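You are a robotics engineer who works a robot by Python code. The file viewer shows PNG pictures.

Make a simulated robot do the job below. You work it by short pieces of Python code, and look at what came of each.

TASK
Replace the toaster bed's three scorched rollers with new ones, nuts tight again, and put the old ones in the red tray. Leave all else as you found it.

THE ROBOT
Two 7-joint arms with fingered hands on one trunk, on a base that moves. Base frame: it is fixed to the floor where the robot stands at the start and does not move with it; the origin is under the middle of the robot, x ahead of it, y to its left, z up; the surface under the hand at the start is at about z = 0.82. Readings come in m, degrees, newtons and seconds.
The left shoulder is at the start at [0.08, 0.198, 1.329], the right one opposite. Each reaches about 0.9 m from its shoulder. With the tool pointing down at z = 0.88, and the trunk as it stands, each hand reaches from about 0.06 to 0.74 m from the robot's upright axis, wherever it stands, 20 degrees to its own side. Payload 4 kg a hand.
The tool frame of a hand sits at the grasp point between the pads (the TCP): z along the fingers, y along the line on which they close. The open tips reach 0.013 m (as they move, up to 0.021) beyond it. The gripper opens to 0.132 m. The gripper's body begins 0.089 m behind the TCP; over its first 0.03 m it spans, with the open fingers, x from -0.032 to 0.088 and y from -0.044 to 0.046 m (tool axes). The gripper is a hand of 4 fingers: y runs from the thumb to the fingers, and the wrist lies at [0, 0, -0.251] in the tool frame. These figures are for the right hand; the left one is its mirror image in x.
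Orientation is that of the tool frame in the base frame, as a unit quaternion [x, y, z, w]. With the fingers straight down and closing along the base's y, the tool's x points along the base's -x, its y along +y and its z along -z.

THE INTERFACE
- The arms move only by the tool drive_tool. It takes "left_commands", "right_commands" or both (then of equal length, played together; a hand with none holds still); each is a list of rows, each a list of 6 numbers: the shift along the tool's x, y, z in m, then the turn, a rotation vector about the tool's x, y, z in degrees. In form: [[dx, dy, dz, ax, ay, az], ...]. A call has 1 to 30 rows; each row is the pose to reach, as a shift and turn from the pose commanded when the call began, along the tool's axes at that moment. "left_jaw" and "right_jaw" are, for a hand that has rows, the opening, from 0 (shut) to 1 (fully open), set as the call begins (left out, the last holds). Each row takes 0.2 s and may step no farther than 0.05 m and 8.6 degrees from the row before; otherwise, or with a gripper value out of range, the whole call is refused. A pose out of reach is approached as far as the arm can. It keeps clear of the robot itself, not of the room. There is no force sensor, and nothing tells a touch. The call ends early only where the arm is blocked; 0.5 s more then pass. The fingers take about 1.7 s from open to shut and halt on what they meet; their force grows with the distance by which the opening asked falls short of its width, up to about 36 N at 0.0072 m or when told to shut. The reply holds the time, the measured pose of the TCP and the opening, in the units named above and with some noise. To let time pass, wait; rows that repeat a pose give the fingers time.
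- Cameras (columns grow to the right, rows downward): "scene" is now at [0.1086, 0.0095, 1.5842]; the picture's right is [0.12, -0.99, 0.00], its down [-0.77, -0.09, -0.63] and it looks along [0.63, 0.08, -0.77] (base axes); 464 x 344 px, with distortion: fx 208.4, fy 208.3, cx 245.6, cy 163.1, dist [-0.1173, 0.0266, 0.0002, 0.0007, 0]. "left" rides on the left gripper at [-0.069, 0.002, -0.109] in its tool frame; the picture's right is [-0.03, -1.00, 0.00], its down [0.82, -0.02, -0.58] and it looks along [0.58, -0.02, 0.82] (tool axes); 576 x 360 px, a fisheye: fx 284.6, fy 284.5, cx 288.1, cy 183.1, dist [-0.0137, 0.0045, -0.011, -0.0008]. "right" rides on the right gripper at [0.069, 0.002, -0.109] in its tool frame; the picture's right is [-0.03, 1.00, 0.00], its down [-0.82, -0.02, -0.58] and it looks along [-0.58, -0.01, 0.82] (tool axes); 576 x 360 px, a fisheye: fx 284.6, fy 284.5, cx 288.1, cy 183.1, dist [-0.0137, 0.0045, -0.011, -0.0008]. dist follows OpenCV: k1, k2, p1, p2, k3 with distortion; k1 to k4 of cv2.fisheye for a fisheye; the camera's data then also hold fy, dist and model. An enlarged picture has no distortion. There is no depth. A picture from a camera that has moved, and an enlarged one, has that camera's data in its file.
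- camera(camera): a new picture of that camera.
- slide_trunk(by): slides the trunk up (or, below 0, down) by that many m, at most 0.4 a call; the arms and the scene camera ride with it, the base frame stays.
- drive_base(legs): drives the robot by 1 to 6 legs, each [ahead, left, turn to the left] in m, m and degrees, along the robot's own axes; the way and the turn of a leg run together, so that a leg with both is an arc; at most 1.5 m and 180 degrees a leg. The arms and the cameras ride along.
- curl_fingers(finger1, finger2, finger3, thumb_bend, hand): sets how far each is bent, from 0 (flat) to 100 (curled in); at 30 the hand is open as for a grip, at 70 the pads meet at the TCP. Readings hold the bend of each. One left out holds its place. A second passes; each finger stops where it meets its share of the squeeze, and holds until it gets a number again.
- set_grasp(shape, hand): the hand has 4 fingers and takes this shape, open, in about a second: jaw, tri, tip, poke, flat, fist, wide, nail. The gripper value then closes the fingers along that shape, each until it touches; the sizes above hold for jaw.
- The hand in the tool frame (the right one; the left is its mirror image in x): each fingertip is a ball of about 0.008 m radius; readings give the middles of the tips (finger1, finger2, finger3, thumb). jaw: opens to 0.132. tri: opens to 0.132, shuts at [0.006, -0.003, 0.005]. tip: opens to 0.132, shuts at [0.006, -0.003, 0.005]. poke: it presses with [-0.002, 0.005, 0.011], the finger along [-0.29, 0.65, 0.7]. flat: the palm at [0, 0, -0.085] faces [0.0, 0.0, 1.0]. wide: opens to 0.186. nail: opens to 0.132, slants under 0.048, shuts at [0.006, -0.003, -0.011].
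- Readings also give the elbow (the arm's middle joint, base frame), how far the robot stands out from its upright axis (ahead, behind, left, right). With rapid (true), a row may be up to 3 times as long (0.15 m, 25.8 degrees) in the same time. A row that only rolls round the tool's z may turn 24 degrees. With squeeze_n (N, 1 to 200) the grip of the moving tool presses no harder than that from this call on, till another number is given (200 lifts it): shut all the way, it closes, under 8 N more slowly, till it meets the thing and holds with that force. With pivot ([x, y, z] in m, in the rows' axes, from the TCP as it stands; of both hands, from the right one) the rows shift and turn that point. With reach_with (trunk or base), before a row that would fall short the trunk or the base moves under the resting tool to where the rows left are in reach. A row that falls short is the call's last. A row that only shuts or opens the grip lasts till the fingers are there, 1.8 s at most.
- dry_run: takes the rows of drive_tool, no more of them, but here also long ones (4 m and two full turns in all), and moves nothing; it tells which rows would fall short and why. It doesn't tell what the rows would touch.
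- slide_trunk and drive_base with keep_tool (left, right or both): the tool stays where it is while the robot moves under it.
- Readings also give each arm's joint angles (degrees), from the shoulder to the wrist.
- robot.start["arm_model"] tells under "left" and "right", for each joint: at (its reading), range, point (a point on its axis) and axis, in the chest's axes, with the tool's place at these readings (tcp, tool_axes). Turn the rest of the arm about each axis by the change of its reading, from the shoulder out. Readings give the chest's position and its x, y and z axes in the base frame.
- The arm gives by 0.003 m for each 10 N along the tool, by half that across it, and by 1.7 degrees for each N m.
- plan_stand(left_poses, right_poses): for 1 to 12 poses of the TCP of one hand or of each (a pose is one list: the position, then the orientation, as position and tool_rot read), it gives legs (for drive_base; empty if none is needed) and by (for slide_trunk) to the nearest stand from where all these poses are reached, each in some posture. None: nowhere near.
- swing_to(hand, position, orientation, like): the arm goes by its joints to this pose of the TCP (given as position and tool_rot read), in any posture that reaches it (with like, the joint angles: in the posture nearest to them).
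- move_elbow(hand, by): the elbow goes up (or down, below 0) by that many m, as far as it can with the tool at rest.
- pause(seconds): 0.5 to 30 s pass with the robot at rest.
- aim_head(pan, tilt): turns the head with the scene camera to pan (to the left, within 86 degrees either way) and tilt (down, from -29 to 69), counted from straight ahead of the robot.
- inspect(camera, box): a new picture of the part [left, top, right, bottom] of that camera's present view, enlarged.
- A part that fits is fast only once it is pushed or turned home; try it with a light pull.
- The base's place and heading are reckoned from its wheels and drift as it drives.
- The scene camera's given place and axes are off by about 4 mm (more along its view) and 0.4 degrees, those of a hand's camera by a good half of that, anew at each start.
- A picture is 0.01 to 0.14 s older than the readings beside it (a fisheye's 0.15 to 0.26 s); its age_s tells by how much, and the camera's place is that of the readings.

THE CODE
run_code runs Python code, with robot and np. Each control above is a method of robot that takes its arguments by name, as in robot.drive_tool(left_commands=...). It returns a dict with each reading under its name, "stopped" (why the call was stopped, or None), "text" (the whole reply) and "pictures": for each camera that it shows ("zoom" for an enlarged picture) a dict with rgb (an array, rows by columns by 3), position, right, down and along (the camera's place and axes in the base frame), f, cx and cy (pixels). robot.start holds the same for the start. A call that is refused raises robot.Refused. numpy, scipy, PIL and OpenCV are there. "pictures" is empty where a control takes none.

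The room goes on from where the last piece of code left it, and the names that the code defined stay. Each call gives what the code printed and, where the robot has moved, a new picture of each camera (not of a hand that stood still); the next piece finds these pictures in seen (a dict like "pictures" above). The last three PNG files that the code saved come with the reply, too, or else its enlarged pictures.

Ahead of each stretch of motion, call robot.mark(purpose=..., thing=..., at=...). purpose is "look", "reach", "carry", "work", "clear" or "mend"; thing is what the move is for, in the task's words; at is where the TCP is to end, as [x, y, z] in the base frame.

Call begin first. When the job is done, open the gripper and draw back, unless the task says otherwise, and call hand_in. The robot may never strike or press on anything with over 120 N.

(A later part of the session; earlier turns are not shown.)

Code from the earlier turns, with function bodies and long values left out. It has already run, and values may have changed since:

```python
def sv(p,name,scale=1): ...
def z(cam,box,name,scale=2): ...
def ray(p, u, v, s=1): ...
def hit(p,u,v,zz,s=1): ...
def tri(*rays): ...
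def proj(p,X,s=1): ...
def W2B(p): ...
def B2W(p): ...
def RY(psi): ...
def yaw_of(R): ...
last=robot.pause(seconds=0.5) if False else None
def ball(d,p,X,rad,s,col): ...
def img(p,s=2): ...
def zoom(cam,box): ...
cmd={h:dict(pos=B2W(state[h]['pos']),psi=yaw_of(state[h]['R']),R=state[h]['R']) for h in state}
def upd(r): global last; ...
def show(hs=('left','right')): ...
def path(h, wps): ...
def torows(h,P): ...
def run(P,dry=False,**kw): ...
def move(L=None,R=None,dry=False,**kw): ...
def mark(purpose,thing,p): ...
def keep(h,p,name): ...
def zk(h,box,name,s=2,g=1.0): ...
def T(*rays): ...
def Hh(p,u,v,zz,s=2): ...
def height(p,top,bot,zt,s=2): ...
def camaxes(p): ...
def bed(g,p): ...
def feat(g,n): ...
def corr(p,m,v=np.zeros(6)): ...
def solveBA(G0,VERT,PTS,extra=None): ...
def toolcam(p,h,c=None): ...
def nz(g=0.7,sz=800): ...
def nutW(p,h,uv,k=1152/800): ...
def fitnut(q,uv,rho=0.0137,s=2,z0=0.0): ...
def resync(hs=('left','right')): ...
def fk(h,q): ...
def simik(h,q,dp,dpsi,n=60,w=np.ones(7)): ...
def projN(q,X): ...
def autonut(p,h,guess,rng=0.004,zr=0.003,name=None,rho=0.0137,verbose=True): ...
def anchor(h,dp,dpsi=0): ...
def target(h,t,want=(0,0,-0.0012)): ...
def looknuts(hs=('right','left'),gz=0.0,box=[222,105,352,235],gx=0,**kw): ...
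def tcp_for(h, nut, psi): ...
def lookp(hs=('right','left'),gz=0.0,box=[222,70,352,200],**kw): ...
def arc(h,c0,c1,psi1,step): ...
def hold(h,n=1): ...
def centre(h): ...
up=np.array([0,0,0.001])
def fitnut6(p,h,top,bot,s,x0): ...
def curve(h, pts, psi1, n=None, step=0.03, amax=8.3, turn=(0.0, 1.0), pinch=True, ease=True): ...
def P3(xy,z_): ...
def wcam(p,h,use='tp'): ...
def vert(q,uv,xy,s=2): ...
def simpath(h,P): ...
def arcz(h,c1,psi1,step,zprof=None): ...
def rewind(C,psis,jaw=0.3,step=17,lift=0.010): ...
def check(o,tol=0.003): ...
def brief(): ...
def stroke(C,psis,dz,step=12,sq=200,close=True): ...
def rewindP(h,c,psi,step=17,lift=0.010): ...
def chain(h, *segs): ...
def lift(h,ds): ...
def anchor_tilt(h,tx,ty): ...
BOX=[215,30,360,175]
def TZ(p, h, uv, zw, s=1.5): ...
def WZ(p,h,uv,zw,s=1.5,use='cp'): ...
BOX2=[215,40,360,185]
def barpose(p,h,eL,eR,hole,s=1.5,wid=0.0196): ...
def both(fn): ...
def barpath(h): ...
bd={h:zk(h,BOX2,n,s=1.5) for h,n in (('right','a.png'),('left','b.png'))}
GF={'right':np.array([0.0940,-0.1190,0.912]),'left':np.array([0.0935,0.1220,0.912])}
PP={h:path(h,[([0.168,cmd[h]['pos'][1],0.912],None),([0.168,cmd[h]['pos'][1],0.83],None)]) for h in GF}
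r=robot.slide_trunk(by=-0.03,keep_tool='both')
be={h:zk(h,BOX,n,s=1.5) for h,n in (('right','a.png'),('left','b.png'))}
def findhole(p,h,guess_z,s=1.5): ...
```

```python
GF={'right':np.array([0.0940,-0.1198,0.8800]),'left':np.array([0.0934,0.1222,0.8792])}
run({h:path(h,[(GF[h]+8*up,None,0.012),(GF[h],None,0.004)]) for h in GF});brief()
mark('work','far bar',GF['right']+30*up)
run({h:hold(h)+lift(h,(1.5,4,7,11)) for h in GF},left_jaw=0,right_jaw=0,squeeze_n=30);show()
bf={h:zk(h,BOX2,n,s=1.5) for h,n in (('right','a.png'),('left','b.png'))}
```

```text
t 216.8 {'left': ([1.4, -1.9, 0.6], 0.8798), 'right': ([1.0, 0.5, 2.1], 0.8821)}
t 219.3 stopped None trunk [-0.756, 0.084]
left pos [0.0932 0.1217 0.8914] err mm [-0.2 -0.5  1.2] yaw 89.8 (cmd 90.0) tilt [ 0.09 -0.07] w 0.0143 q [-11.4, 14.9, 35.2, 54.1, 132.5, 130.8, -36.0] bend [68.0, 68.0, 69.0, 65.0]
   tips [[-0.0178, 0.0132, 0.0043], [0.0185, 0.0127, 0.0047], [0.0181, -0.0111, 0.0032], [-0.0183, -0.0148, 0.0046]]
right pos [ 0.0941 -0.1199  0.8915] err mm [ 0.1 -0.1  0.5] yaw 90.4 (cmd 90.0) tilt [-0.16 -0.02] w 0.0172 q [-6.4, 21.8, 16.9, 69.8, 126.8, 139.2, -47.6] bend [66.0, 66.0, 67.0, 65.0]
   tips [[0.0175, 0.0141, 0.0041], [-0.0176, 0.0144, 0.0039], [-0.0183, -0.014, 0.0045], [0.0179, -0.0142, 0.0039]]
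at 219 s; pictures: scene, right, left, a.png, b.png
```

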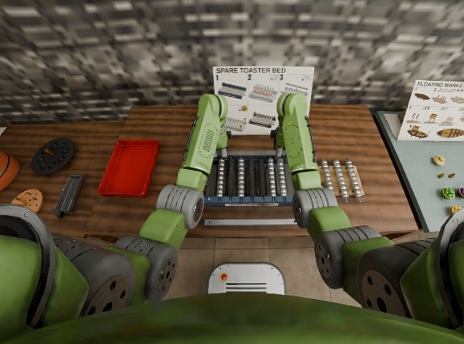

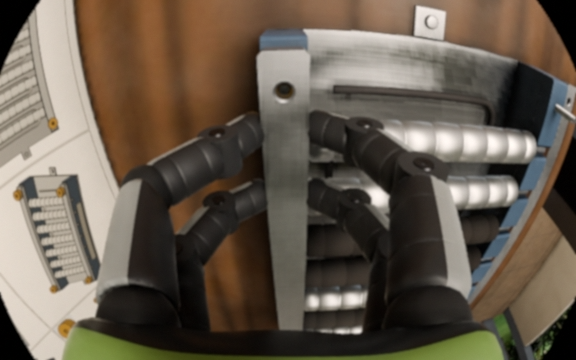

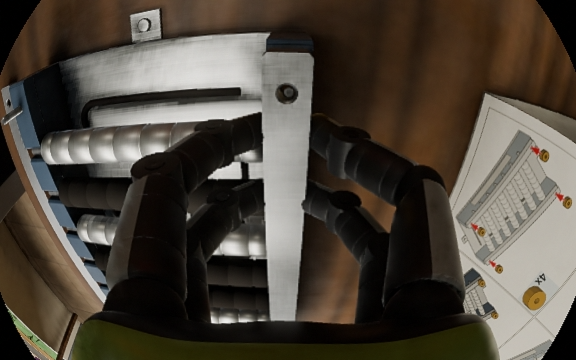

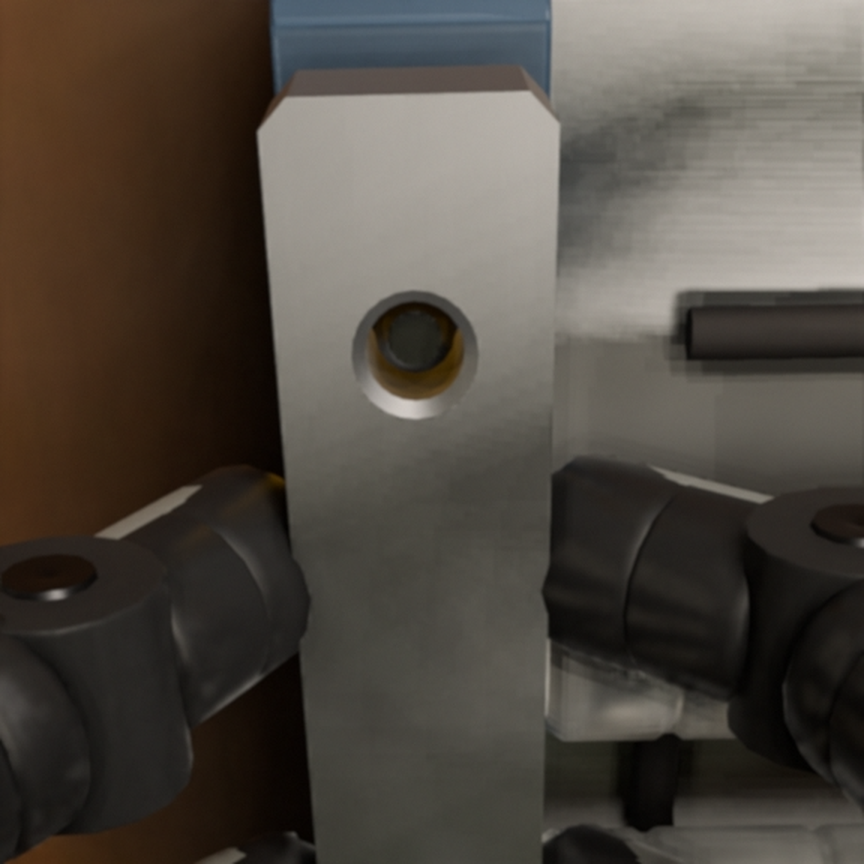

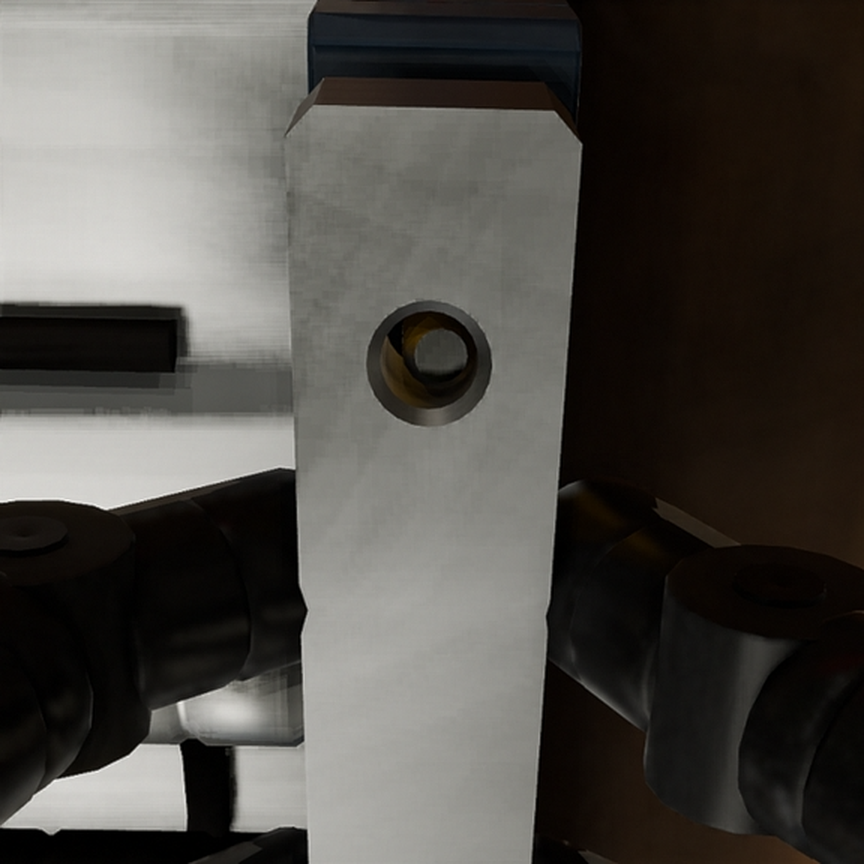

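```python
barpose(bf['right'],'right',(258,130),(561,123),(415,355));barpose(bf['left'],'left',(285,137),(582,146),(430,362))
XQ=0.170
def barpath(h):
    c=cmd[h]['pos'];return chain(h,lambda:lift(h,(4,9,14,20)),lambda:curve(h,[c+30*up,[XQ,c[1],0.922],[XQ,c[1],0.88],[XQ,c[1],0.842]],None,n=14,pinch=False),lambda:lift(h,(-4,-7,-9.5)))
PP=both(barpath)
mark('carry','far bar',[XQ,-0.119,0.833])
run(PP);show()
bg={h:zk(h,BOX2,n,s=1.5) for h,n in (('right','a.png'),('left','b.png'))}
```

```text
right bar hole in tool mm [37.1  0.5 -1.6]
left bar hole in tool mm [-37.4  -0.1  -2.1]
t 223.9 stopped None trunk [-0.756, 0.084]
left pos [0.172  0.1218 0.8335] err mm [ 2.  -0.4  1. ] yaw 89.7 (cmd 90.0) tilt [0. 0.] w 0.0144 q [-9.8, 46.9, 5.3, 31.4, 149.1, 100.3, -21.0] bend [68.0, 68.0, 69.0, 65.0]
   tips [[-0.0178, 0.0132, 0.0043], [0.0185, 0.0127, 0.0047], [0.0181, -0.0111, 0.0032], [-0.0183, -0.0148, 0.0046]]
right pos [ 0.1713 -0.1179  0.8333] err mm [1.3 1.9 0.8] yaw 90.4 (cmd 90.0) tilt [-0.09  0.07] w 0.0172 q [-5.6, 48.6, -3.4, 41.2, 147.3, 104.4, -27.8] bend [66.0, 66.0, 67.0, 65.0]
   tips [[0.0175, 0.0141, 0.0041], [-0.0176, 0.0144, 0.0039], [-0.0183, -0.014, 0.0045], [0.0179, -0.0142, 0.0039]]
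at 224 s; pictures: scene, right, left, a.png, b.png
```

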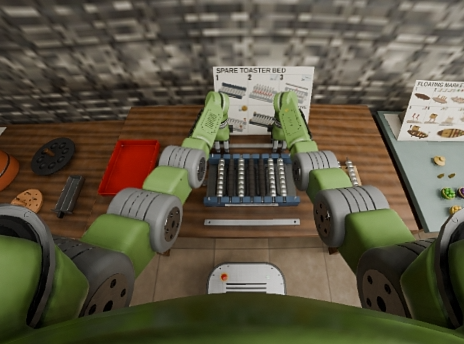

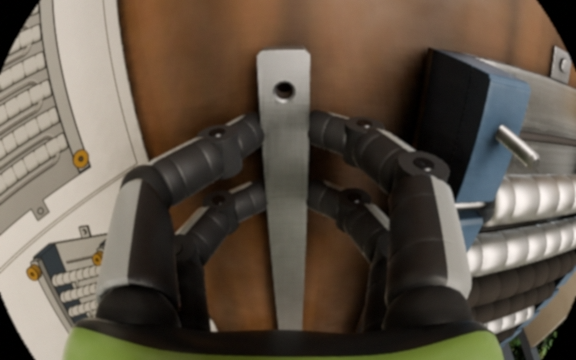

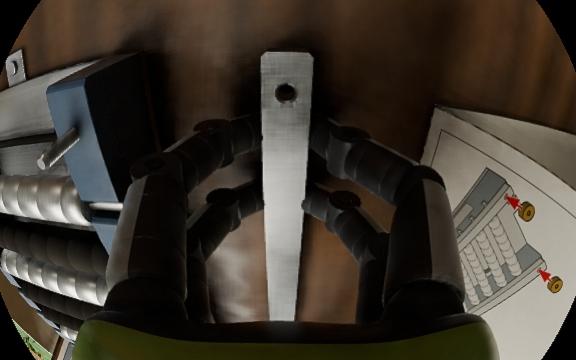

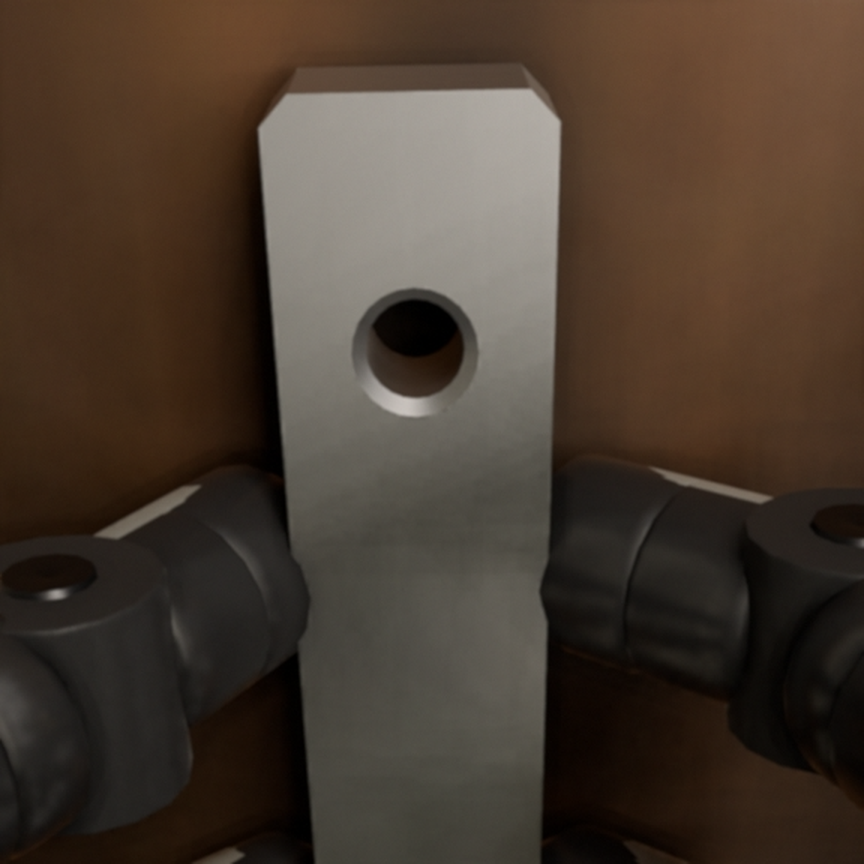

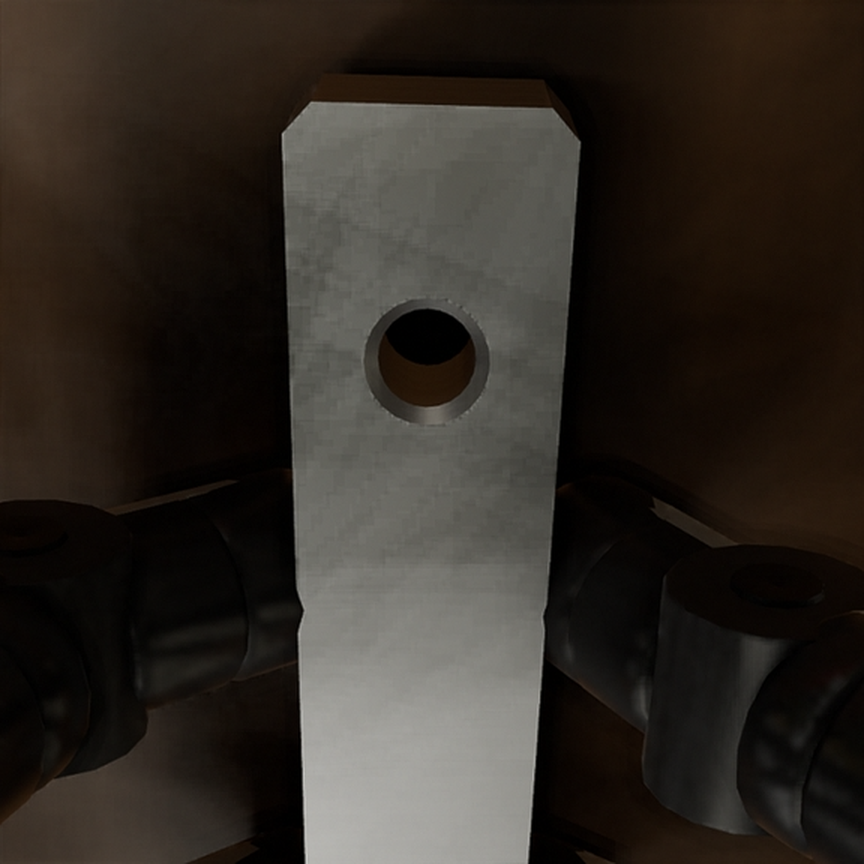

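```python
PF={h:cmd[h]['pos'].copy() for h in cmd}
mark('clear','far bar',PF['right']+75*up)
run({h:hold(h) for h in PF},left_jaw=0.25,right_jaw=0.25);brief()
bh={h:zk(h,BOX2,n,s=1.5) for h,n in (('right','a.png'),('left','b.png'))}
r=robot.slide_trunk(by=0.072);upd(r)
for h in cmd: cmd[h]['pos']=cmd[h]['pos']+72*up
show()
s9=zk('scene',[295,150,375,215],'c.png')
```

```text
t 226.2 {'left': ([1.1, -2.3, 2.7], 0.8352), 'right': ([1.0, 2.4, 2.2], 0.8347)}
t 227.6 stopped None trunk [-0.828, 0.012]
left pos [0.1717 0.1204 0.9068] err mm [ 1.7 -1.8  2.3] yaw 89.8 (cmd 90.0) tilt [ 0.02 -0.16] w 0.0336 q [-9.9, 46.5, 5.6, 31.9, 148.9, 100.8, -21.0] bend [60.0, 60.0, 60.0, 60.0]
   tips [[-0.0183, 0.0248, 0.0037], [0.018, 0.0257, 0.0044], [0.019, -0.0249, 0.005], [-0.0185, -0.0248, 0.005]]
right pos [ 0.1725 -0.1173  0.9043] err mm [ 2.5  2.5 -0.2] yaw 90.4 (cmd 90.0) tilt [-0.16 -0.02] w 0.0331 q [-5.7, 48.7, -3.3, 40.8, 147.4, 104.1, -27.5] bend [60.0, 60.0, 60.0, 60.0]
   tips [[0.0182, 0.0243, 0.0051], [-0.018, 0.0234, 0.0051], [-0.0185, -0.0239, 0.005], [0.018, -0.0253, 0.0056]]
at 228 s; pictures: scene, right, left, a.png, b.png, c.png
```

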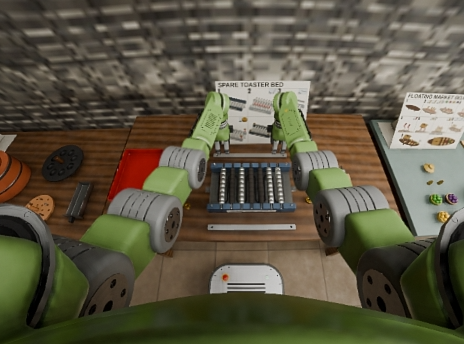

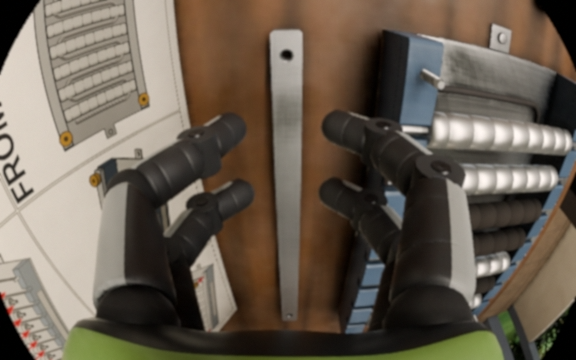

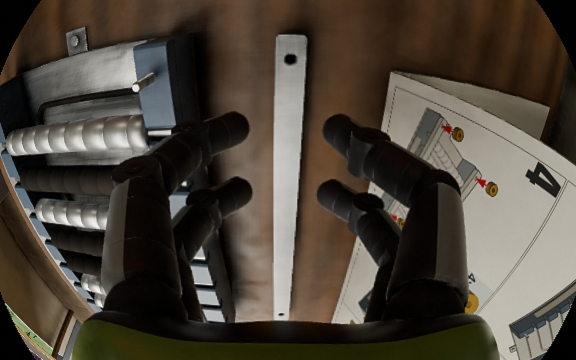

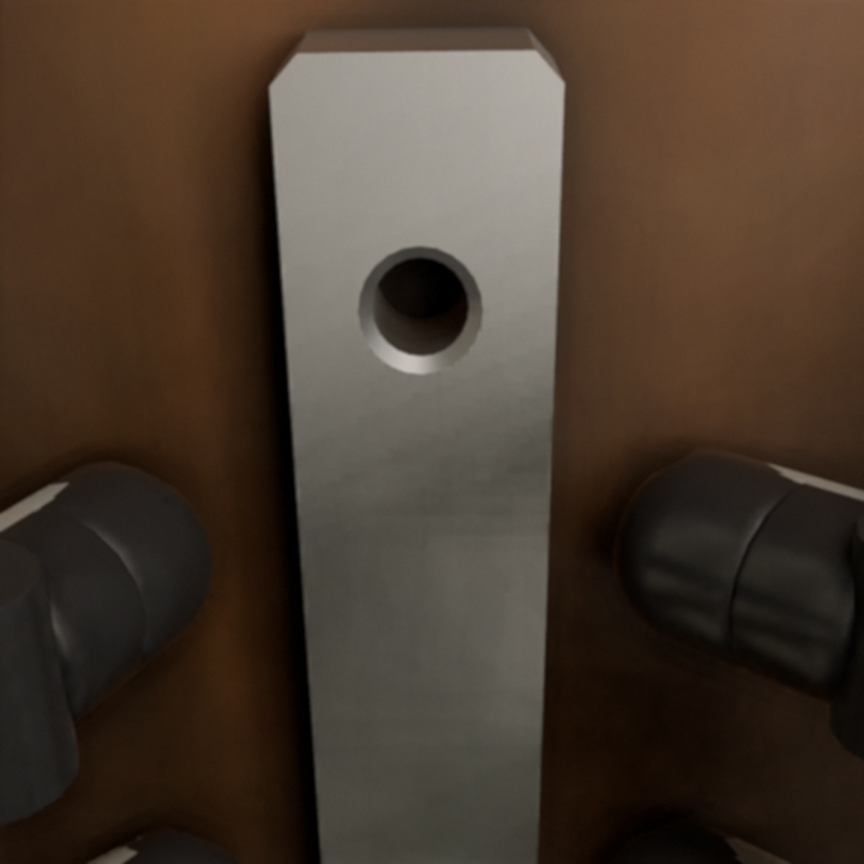

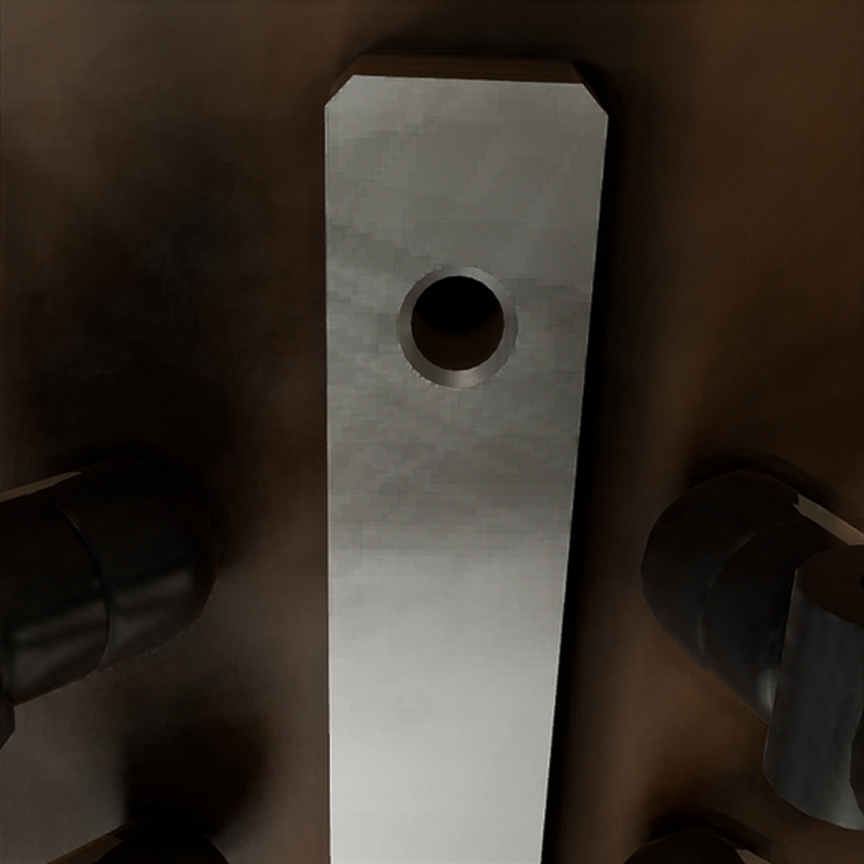

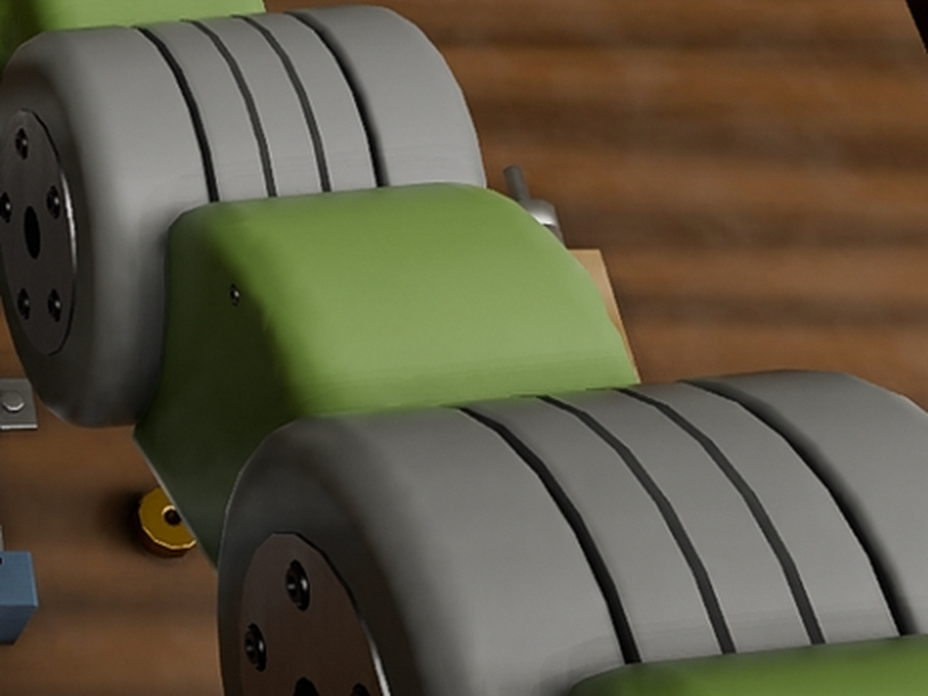

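```python
for h,pts in (('right',((269,88),(566,83),(420,310))),('left',((325,107),(608,117),(457,326)))):
    t=barpose(bh[h],h,*pts);print('  W cmd',B2W(bh[h]['cp']+bh[h]['cR'].apply(t)),'read',B2W(bh[h]['tp']+bh[h]['tR'].apply(t)))
anchor('right',[0.001,0.0015,0],0.3);anchor('left',[0.001,-0.0015,0.001],-0.1)
HL=np.array([-0.001,0.0815,0.900]);HR=np.array([-0.002,-0.312,0.890])
PP={'left':curve('left',[cmd['left']['pos']+[-0.03,0,0.025],P3(HL,0.935),HL],180,n=13,pinch=False,turn=(0,0.9)),
    'right':curve('right',[cmd['right']['pos']+[-0.03,-0.01,0.025],P3(HR,0.935),HR],0,n=13,pinch=False,turn=(0,0.9))}
for h in PP: print(np.round(simpath(h,PP[h])[-1]))
mark('reach','scorched roller',P3(HL,0.868))
run(PP,left_jaw=0.185,right_jaw=0.3);show()
BR=[168,0,408,240]
g1={h:zk(h,BR,n,s=2,g=0.6) for h,n in (('right','a.png'),('left','b.png'))}
s9=zk('scene',[200,150,370,235],'c.png')
```

```text
right bar hole in tool mm [39.1  0.9  2.1]
  W cmd [ 0.1691 -0.1589  0.8304] read [ 0.1704 -0.1566  0.8325]
left bar hole in tool mm [-38.1  -2.    4.3]
  W cmd [0.172  0.1603 0.8282] read [0.1732 0.158  0.8308]
[-19.   4.  22.  78. 132. 131.  62.]
[ 19.  10.   8.  86. 132. 131.  23.]
t 231.4 stopped None trunk [-0.828, 0.012]
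left pos [-0.0012  0.0819  0.8987] err mm [-0.2  0.4 -1.3] yaw -179.8 (cmd 180.0) tilt [-0.11 -0.01] w 0.0248 q [-19.1, 3.8, 21.9, 77.7, 133.1, 130.0, 62.7] bend [63.0, 63.0, 63.0, 62.0]
   tips [[-0.0174, 0.0196, 0.0056], [0.0189, 0.0202, 0.005], [0.0186, -0.0201, 0.0049], [-0.0181, -0.0202, 0.0054]]
right pos [-0.0036 -0.3123  0.8903] err mm [-1.6 -0.3  0.3] yaw 0.0 (cmd 0.0) tilt [-0.05  0.46] w 0.039 q [19.3, 9.4, 9.5, 85.0, 132.8, 130.8, 22.9] bend [58.0, 58.0, 58.0, 58.0]
   tips [[0.0173, 0.0272, 0.005], [-0.0179, 0.0269, 0.0058], [-0.0178, -0.0279, 0.0045], [0.0184, -0.028, 0.0055]]
at 231 s; pictures: scene, right, left, a.png, b.png, c.png
```

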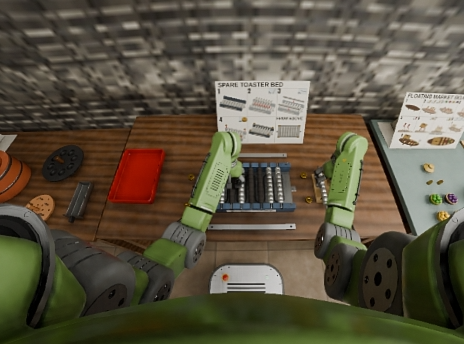

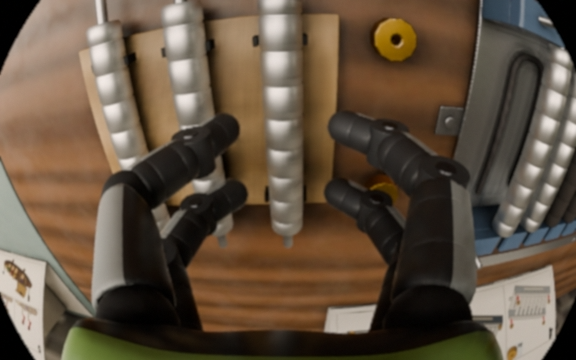

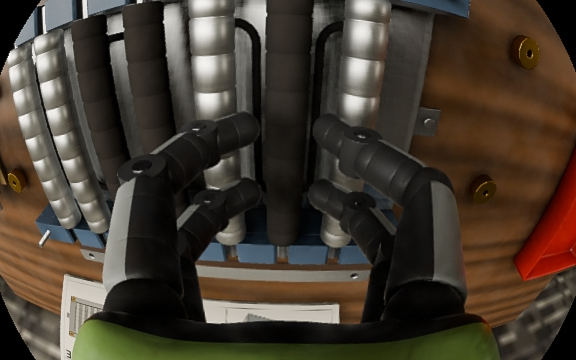

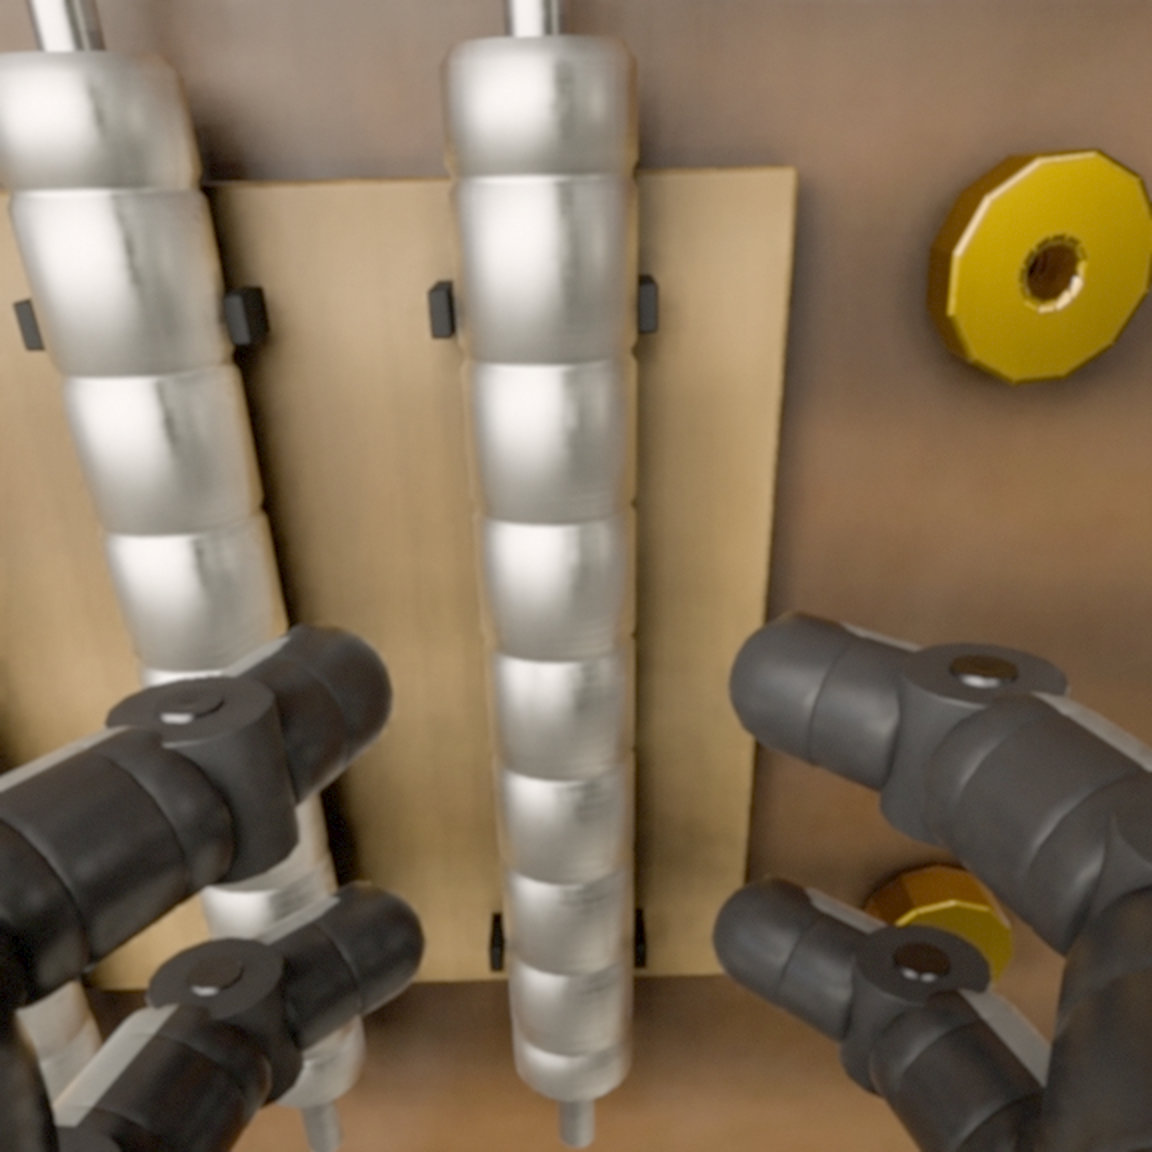

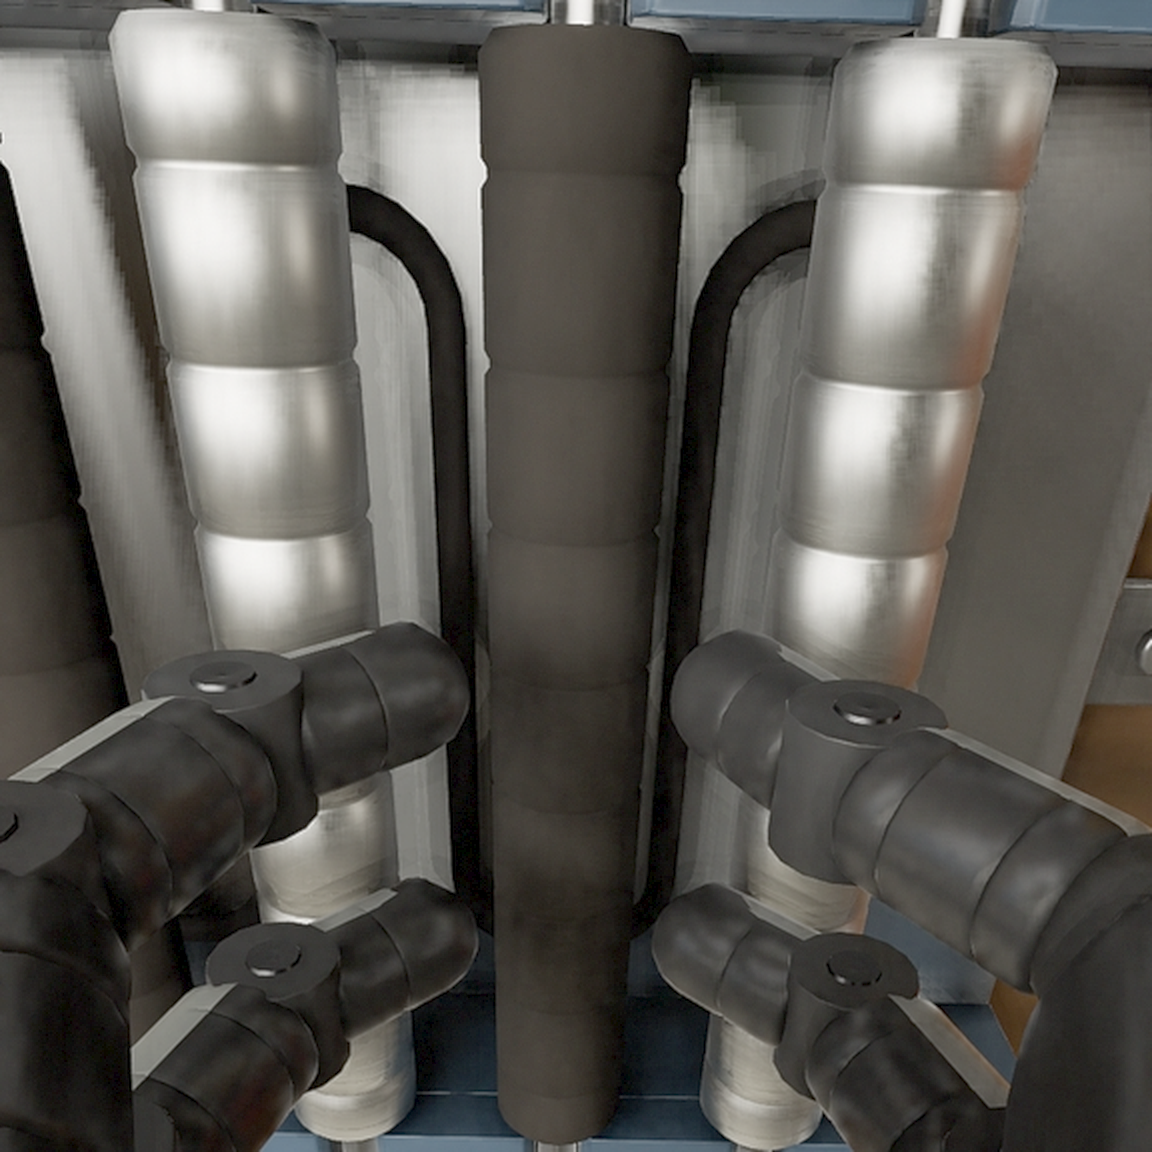

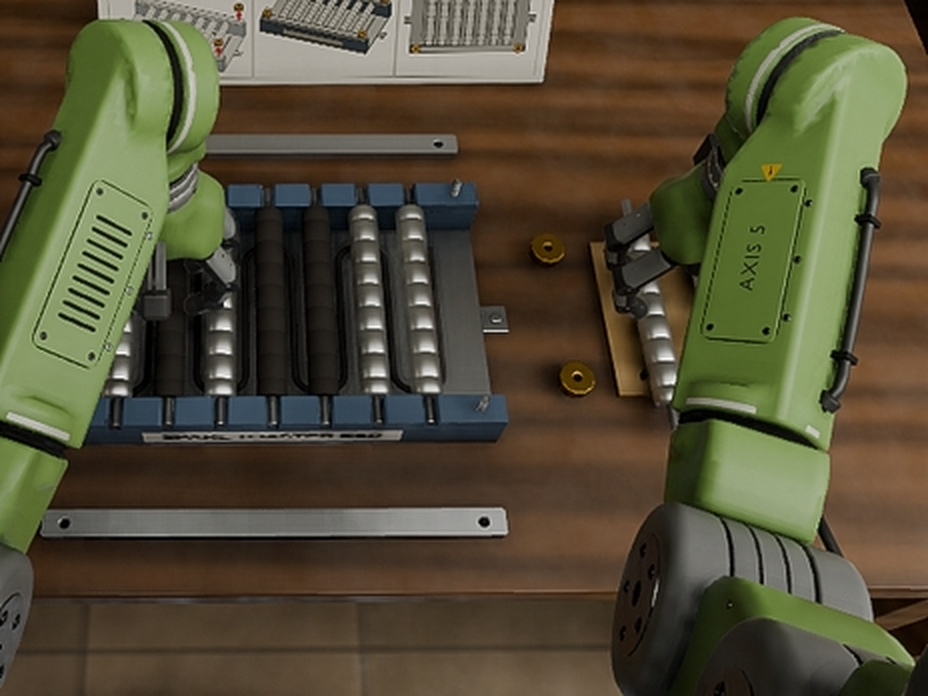

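```python
def rollerpts(p,h,pairs,r=None,z_=None,s=2):
    # pairs of silhouette points across the roller -> axis points in the tool frame (axis along tool x)
    q=toolcam(p,h);out=[]
    for a,b in pairs:
        o_,da=ray(q,*a,s);_,db=ray(q,*b,s)
        aa,ab=np.arctan2(da[1],da[2]),np.arctan2(db[1],db[2]);half=abs(aa-ab)/2;am=(aa+ab)/2
        D=r/np.sin(half) if z_ is None else (z_-o_[2])/np.cos(am)
        L=D*np.cos(half);x=np.mean([o_[0]+d[0]/np.hypot(d[1],d[2])*L for d in (da,db)])
        out.append([x,o_[1]+D*np.sin(am),o_[2]+D*np.cos(am),D*np.sin(half)])
    return np.array(out)*1000
np.set_printoptions(precision=1)
for z_ in (0.036,0.039):
  for pr in ([((482,180),(685,186)),((486,370),(670,374)),((488,530),(660,533))],[((135,171),(343,171)),((168,363),(359,360)),((195,527),(370,518))],[((818,185),(1023,198)),((796,371),(986,388)),((777,532),(948,546))]):
    print(rollerpts(g1['left'],'left',pr,z_=z_).tolist().__repr__()[:0],rollerpts(g1['left'],'left',pr,z_=z_).round(1).tolist())
print('ends L',TZ(g1['left'],'left',(585,25),0.8725,2),TZ(g1['left'],'left',(558,1144),0.868,2),TZ(g1['left'],'left',(558,1150),0.864,2))
print(rollerpts(g1['right'],'right',[((448,175),(640,168)),((461,358),(638,350)),((473,510),(636,503)),((483,640),(636,634)),((510,1000),(633,1000))],r=0.012).round(1))
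print(rollerpts(g1['right'],'right',[((5,200),(205,187)),((60,378),(238,362)),((102,532),(267,510))],r=0.012).round(1))
np.set_printoptions(precision=4)
```

```text
[[-67.2, -0.5, 36.0, 11.5], [-47.8, -0.4, 36.0, 11.4], [-28.4, -0.4, 36.0, 11.5]]
 [[-67.4, 38.2, 36.0, 11.3], [-48.0, 38.3, 36.0, 11.4], [-28.6, 38.5, 36.0, 11.4]]
 [[-67.4, -38.8, 36.0, 11.4], [-48.0, -39.2, 36.0, 11.6], [-28.4, -39.2, 36.0, 11.3]]
 [[-67.1, -0.5, 39.0, 11.7], [-47.4, -0.4, 39.0, 11.6], [-27.6, -0.4, 39.0, 11.8]]
 [[-67.3, 39.0, 39.0, 11.6], [-47.6, 39.0, 39.0, 11.6], [-27.8, 39.3, 39.0, 11.6]]
 [[-67.3, -39.6, 39.0, 11.6], [-47.5, -40.0, 39.0, 11.8], [-27.5, -40.0, 39.0, 11.5]]
ends L [-80.4  -0.2  26.2] [86.4  0.  30.7] [92.6 -0.  34.7]
[[ 66.8  -1.3  53.9  12. ]
 [ 46.4  -1.5  53.3  12. ]
 [ 26.2  -1.5  54.2  12. ]
 [  6.7  -1.5  53.1  12. ]
 [-66.5  -1.6  51.8  12. ]]
[[ 65.9 -56.6  53.7  12. ]
 [ 45.1 -57.9  58.2  12. ]
 [ 24.8 -57.2  56.5  12. ]]
at 231 s; pictures: none, as the robot has not moved
```

```python
GL=np.array([0.0005,0.0818,0.8668])
move(L=[(GL+14*up,None,0.010),(GL,None,0.004)]);show(['left'])
BM=[208,90,368,250]
p=zk('left',BM,'a.png',s=1.4,g=0.6)
mark('work','scorched roller',GL+20*up)
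run({'left':hold('left')},left_jaw=0,squeeze_n=24);show(['left'])
p=zk('left',BM,'b.png',s=1.4,g=0.6)
run({'left':lift('left',(3,7,12,18))});show(['left'])
p=zk('left',BR,'c.png',s=2,g=0.6);g2=p
```

```text
t 233.0 stopped None trunk [-0.828, 0.012]
left pos [0.0019 0.0827 0.8722] err mm [1.4 0.9 5.4] yaw -179.9 (cmd 180.0) tilt [ 0.28 -0.43] w 0.024 q [-19.1, 5.4, 17.9, 75.8, 137.9, 122.4, 67.4] bend [64.0, 64.0, 64.0, 62.0]
   tips [[-0.0178, 0.0179, 0.0056], [0.0184, 0.018, 0.0045], [0.018, -0.0179, 0.0049], [-0.0181, -0.0202, 0.0054]]
t 234.0 stopped None trunk [-0.828, 0.012]
left pos [0.0015 0.0818 0.8712] err mm [1.  0.  4.4] yaw -179.8 (cmd 180.0) tilt [ 0.03 -0.23] w 0.0204 q [-19.1, 5.4, 17.8, 75.7, 137.9, 122.3, 67.4] bend [66.0, 66.0, 66.0, 64.0]
   tips [[-0.0189, 0.0159, 0.0039], [0.0185, 0.0164, 0.0034], [0.0182, -0.0161, 0.0038], [-0.0177, -0.0159, 0.0039]]
t 235.3 stopped None trunk [-0.828, 0.012]
left pos [0.0003 0.0817 0.8833] err mm [-0.2 -0.1 -1.5] yaw -179.9 (cmd 180.0) tilt [-0.1  -0.13] w 0.0145 q [-19.1, 4.7, 19.8, 76.7, 135.6, 126.1, 65.1] bend [73.0, 73.0, 73.0, 67.0]
   tips [[-0.0184, 0.0045, -0.0002], [0.0179, 0.0052, -0.0002], [0.0177, -0.0046, 0.0004], [-0.0184, -0.0059, 0.0008]]
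at 235 s; pictures: scene, left, a.png, b.png, c.png
```

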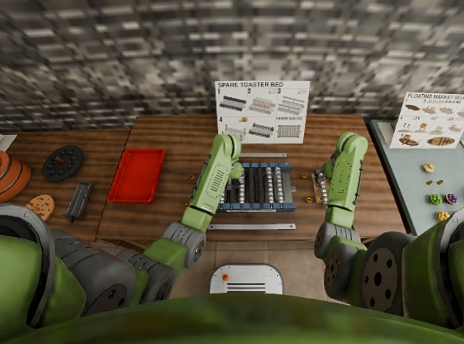

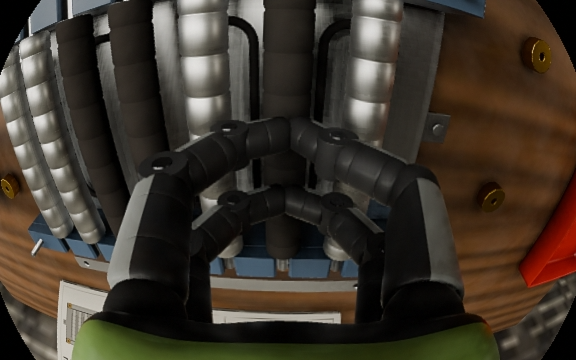

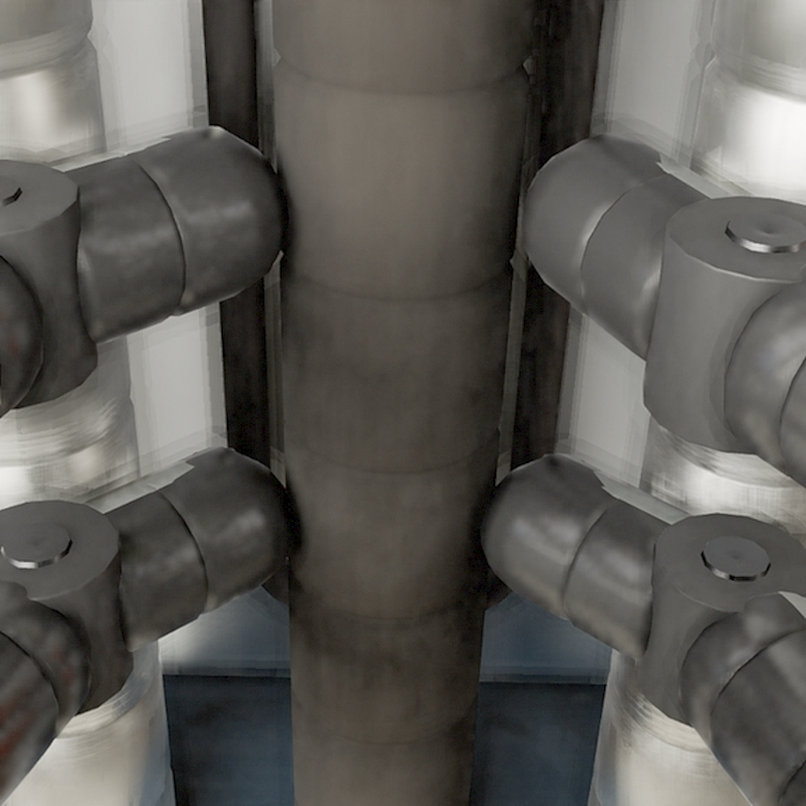

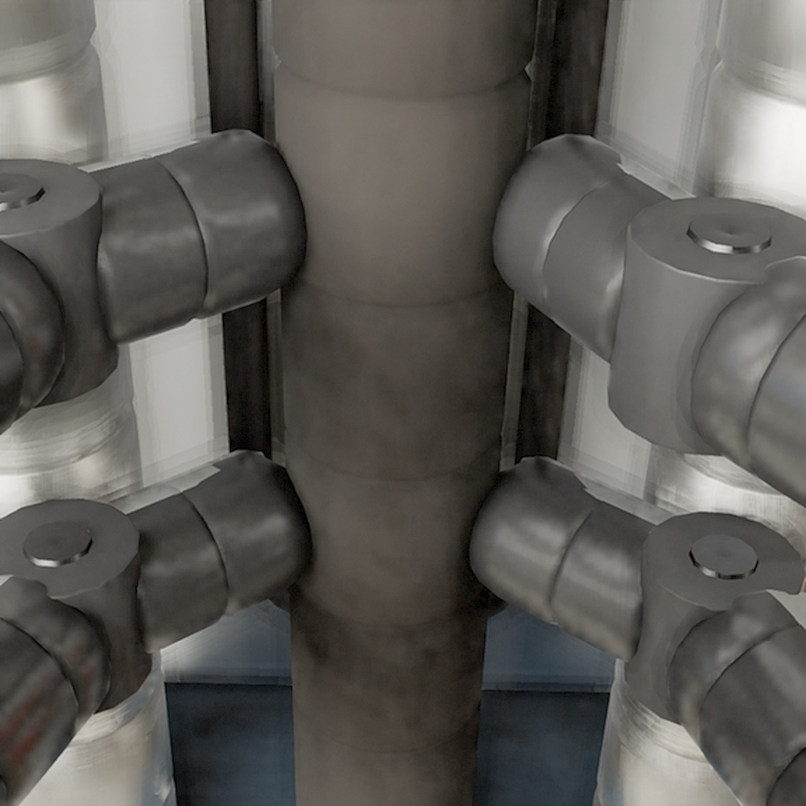

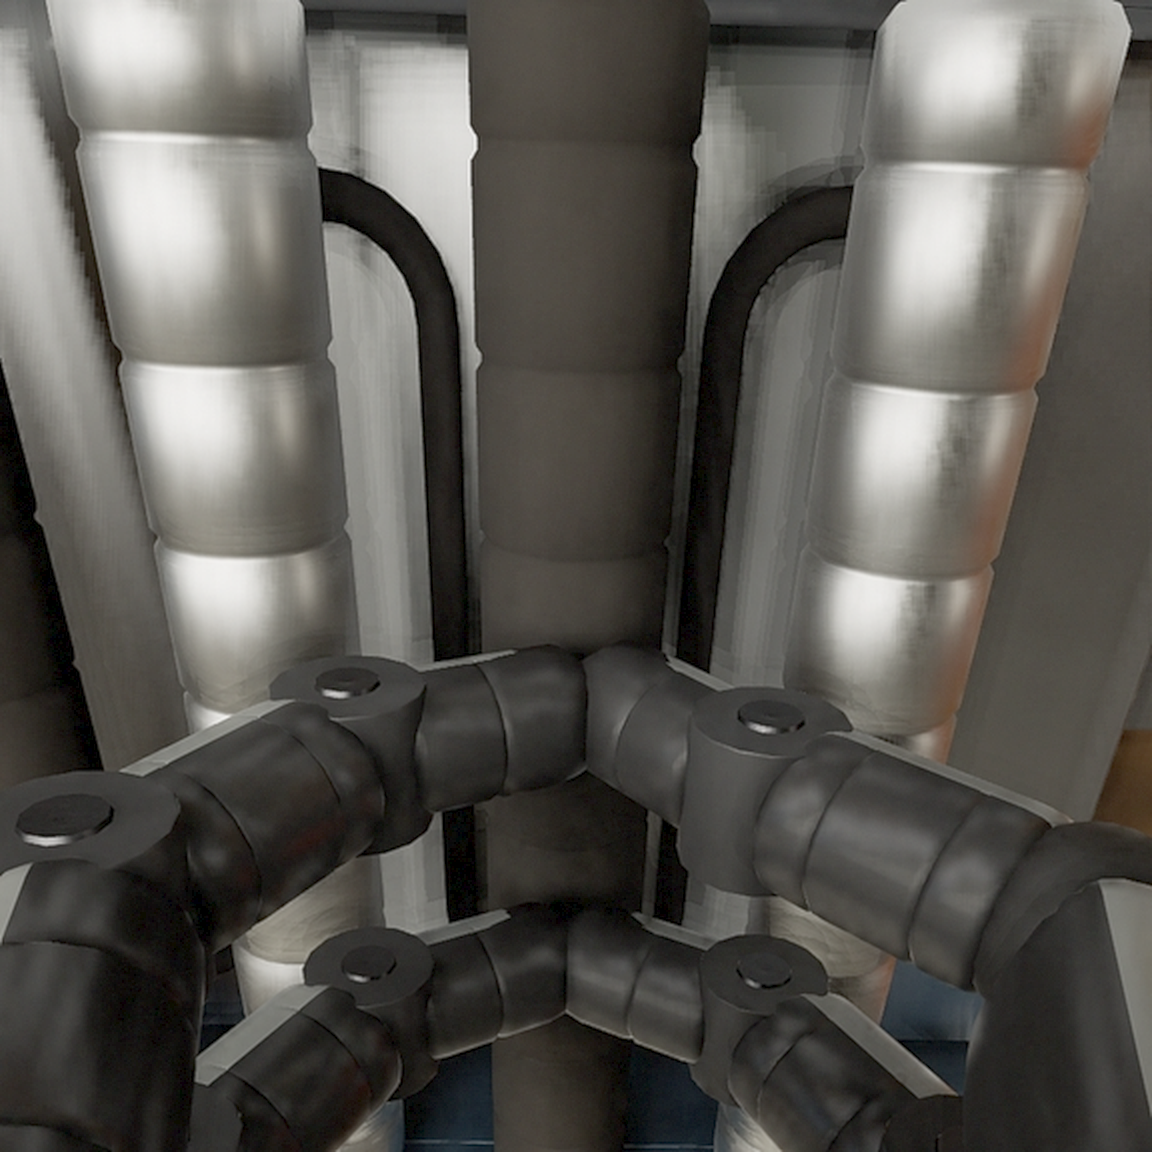

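```python
pm=keep('left',zoom('left',BM),'')
np.set_printoptions(precision=1)
print('before closing',rollerpts(pm,'left',[((270,60),(532,62)),((279,268),(517,262)),((285,440),(502,432))],r=0.012,s=1.4).round(1))
print('gripping',rollerpts(pm,'left',[((271,65),(535,68)),((281,440),(503,440))],r=0.012,s=1.4).round(1))
print('after',rollerpts(g2,'left',[((470,142),(700,147)),((475,358),(685,362)),((479,535),(671,540))],r=0.012).round(1))
print('nb',rollerpts(g2,'left',[((77,140),(313,138)),((118,361),(334,352)),((153,538),(351,527))],r=0.012).round(1),rollerpts(g2,'left',[((858,168),(1092,176)),((824,378),(1041,388)),((799,550),(996,565))],r=0.012).round(1))
np.set_printoptions(precision=4)
q=toolcam(pm,'left')
def onx(q,uv,x,s):
    o_,d=ray(q,*uv,s);return np.round((o_+d*(x-o_[0])/d[0])*1000,1)
print('hubs',onx(q,(770,228),-0.0285,1.4),onx(q,(735,557),0.0075,1.4),onx(q,(37,548),0.0075,1.4))
print('tips',onx(q,(600,212),-0.018,1.4),onx(q,(542,518),0.018,1.4),onx(q,(232,512),0.018,1.4),onx(q,(212,203),-0.018,1.4))
```

```text
before closing [[-30.9  -0.4  12.4  12. ]
 [-10.1  -0.5  12.9  12. ]
 [ 11.2  -0.5  13.9  12. ]]
gripping [[-30.8  -0.6  11.2  12. ]
 [  9.6  -0.4  10.8  12. ]]
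after [[-70.8  -0.5  26.9  12. ]
 [-50.7  -0.5  25.7  12. ]
 [-30.8  -0.4  25.5  12. ]]
nb [[-70.2  40.6  29.1  12. ]
 [-49.9  40.1  26.8  12. ]
 [-30.2  39.9  26.2  12. ]] [[-69.4 -42.   28.1  12. ]
 [-49.5 -40.8  24.6  12. ]
 [-29.6 -40.8  24.7  12. ]]
hubs [-28.5 -28.1 -17.7] [  7.5 -32.7 -12.1] [  7.5  32.5 -12.8]
tips [-18.  -19.6   8. ] [ 18.  -17.    7.3] [18.  17.   7.3] [-18.   17.2   8. ]
at 236 s; pictures: 311_zoom.png
```

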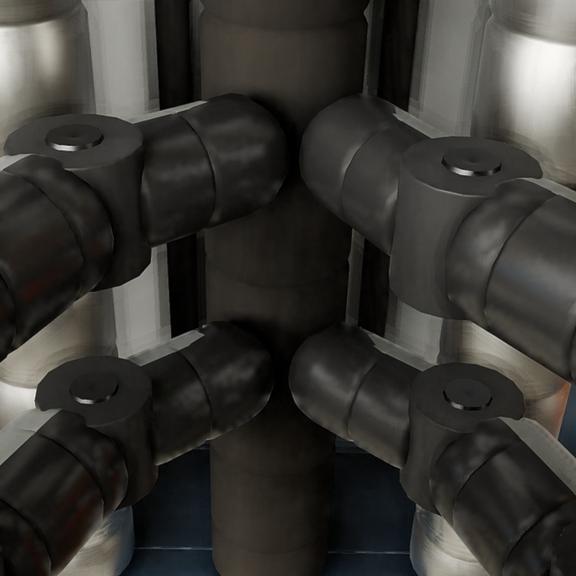

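```python
mark('mend','scorched roller',[0.0005,0.0818,0.866])
run({'left':hold('left')},left_jaw=0.19)
GL=np.array([0.0000,0.0820,0.8605])
move(L=[(GL+10*up,None,0.007),(GL,None,0.003)]);show(['left'])
pa=zk('left',BR,'a.png',s=1.6,g=0.6)
run({'left':hold('left',3)},left_jaw=0,squeeze_n=200);show(['left'])
pb=zk('left',BR,'b.png',s=1.6,g=0.6)
```

```text
t 238.6 stopped None trunk [-0.828, 0.012]
left pos [0.0024 0.0814 0.8721] err mm [ 2.4 -0.6 11.6] yaw -179.9 (cmd 180.0) tilt [ 0.52 -0.52] w 0.0249 q [-18.9, 5.8, 17.4, 75.5, 138.6, 121.4, 67.7] bend [65.0, 64.0, 64.0, 62.0]
   tips [[-0.0184, 0.0173, 0.0037], [0.0187, 0.0186, 0.0042], [0.0178, -0.0175, 0.0039], [-0.0183, -0.0202, 0.0044]]
t 239.7 stopped None trunk [-0.828, 0.012]
left pos [0.0018 0.0798 0.8704] err mm [ 1.8 -2.2  9.9] yaw -180.0 (cmd 180.0) tilt [ 0.52 -0.52] w 0.0208 q [-19.0, 5.9, 17.3, 75.3, 138.7, 121.2, 67.8] bend [67.0, 66.0, 66.0, 64.0]
   tips [[-0.0178, 0.0147, 0.0027], [0.0188, 0.0154, 0.0036], [0.0188, -0.0153, 0.0031], [-0.0178, -0.0153, 0.0036]]
at 240 s; pictures: scene, left, a.png, b.png
```

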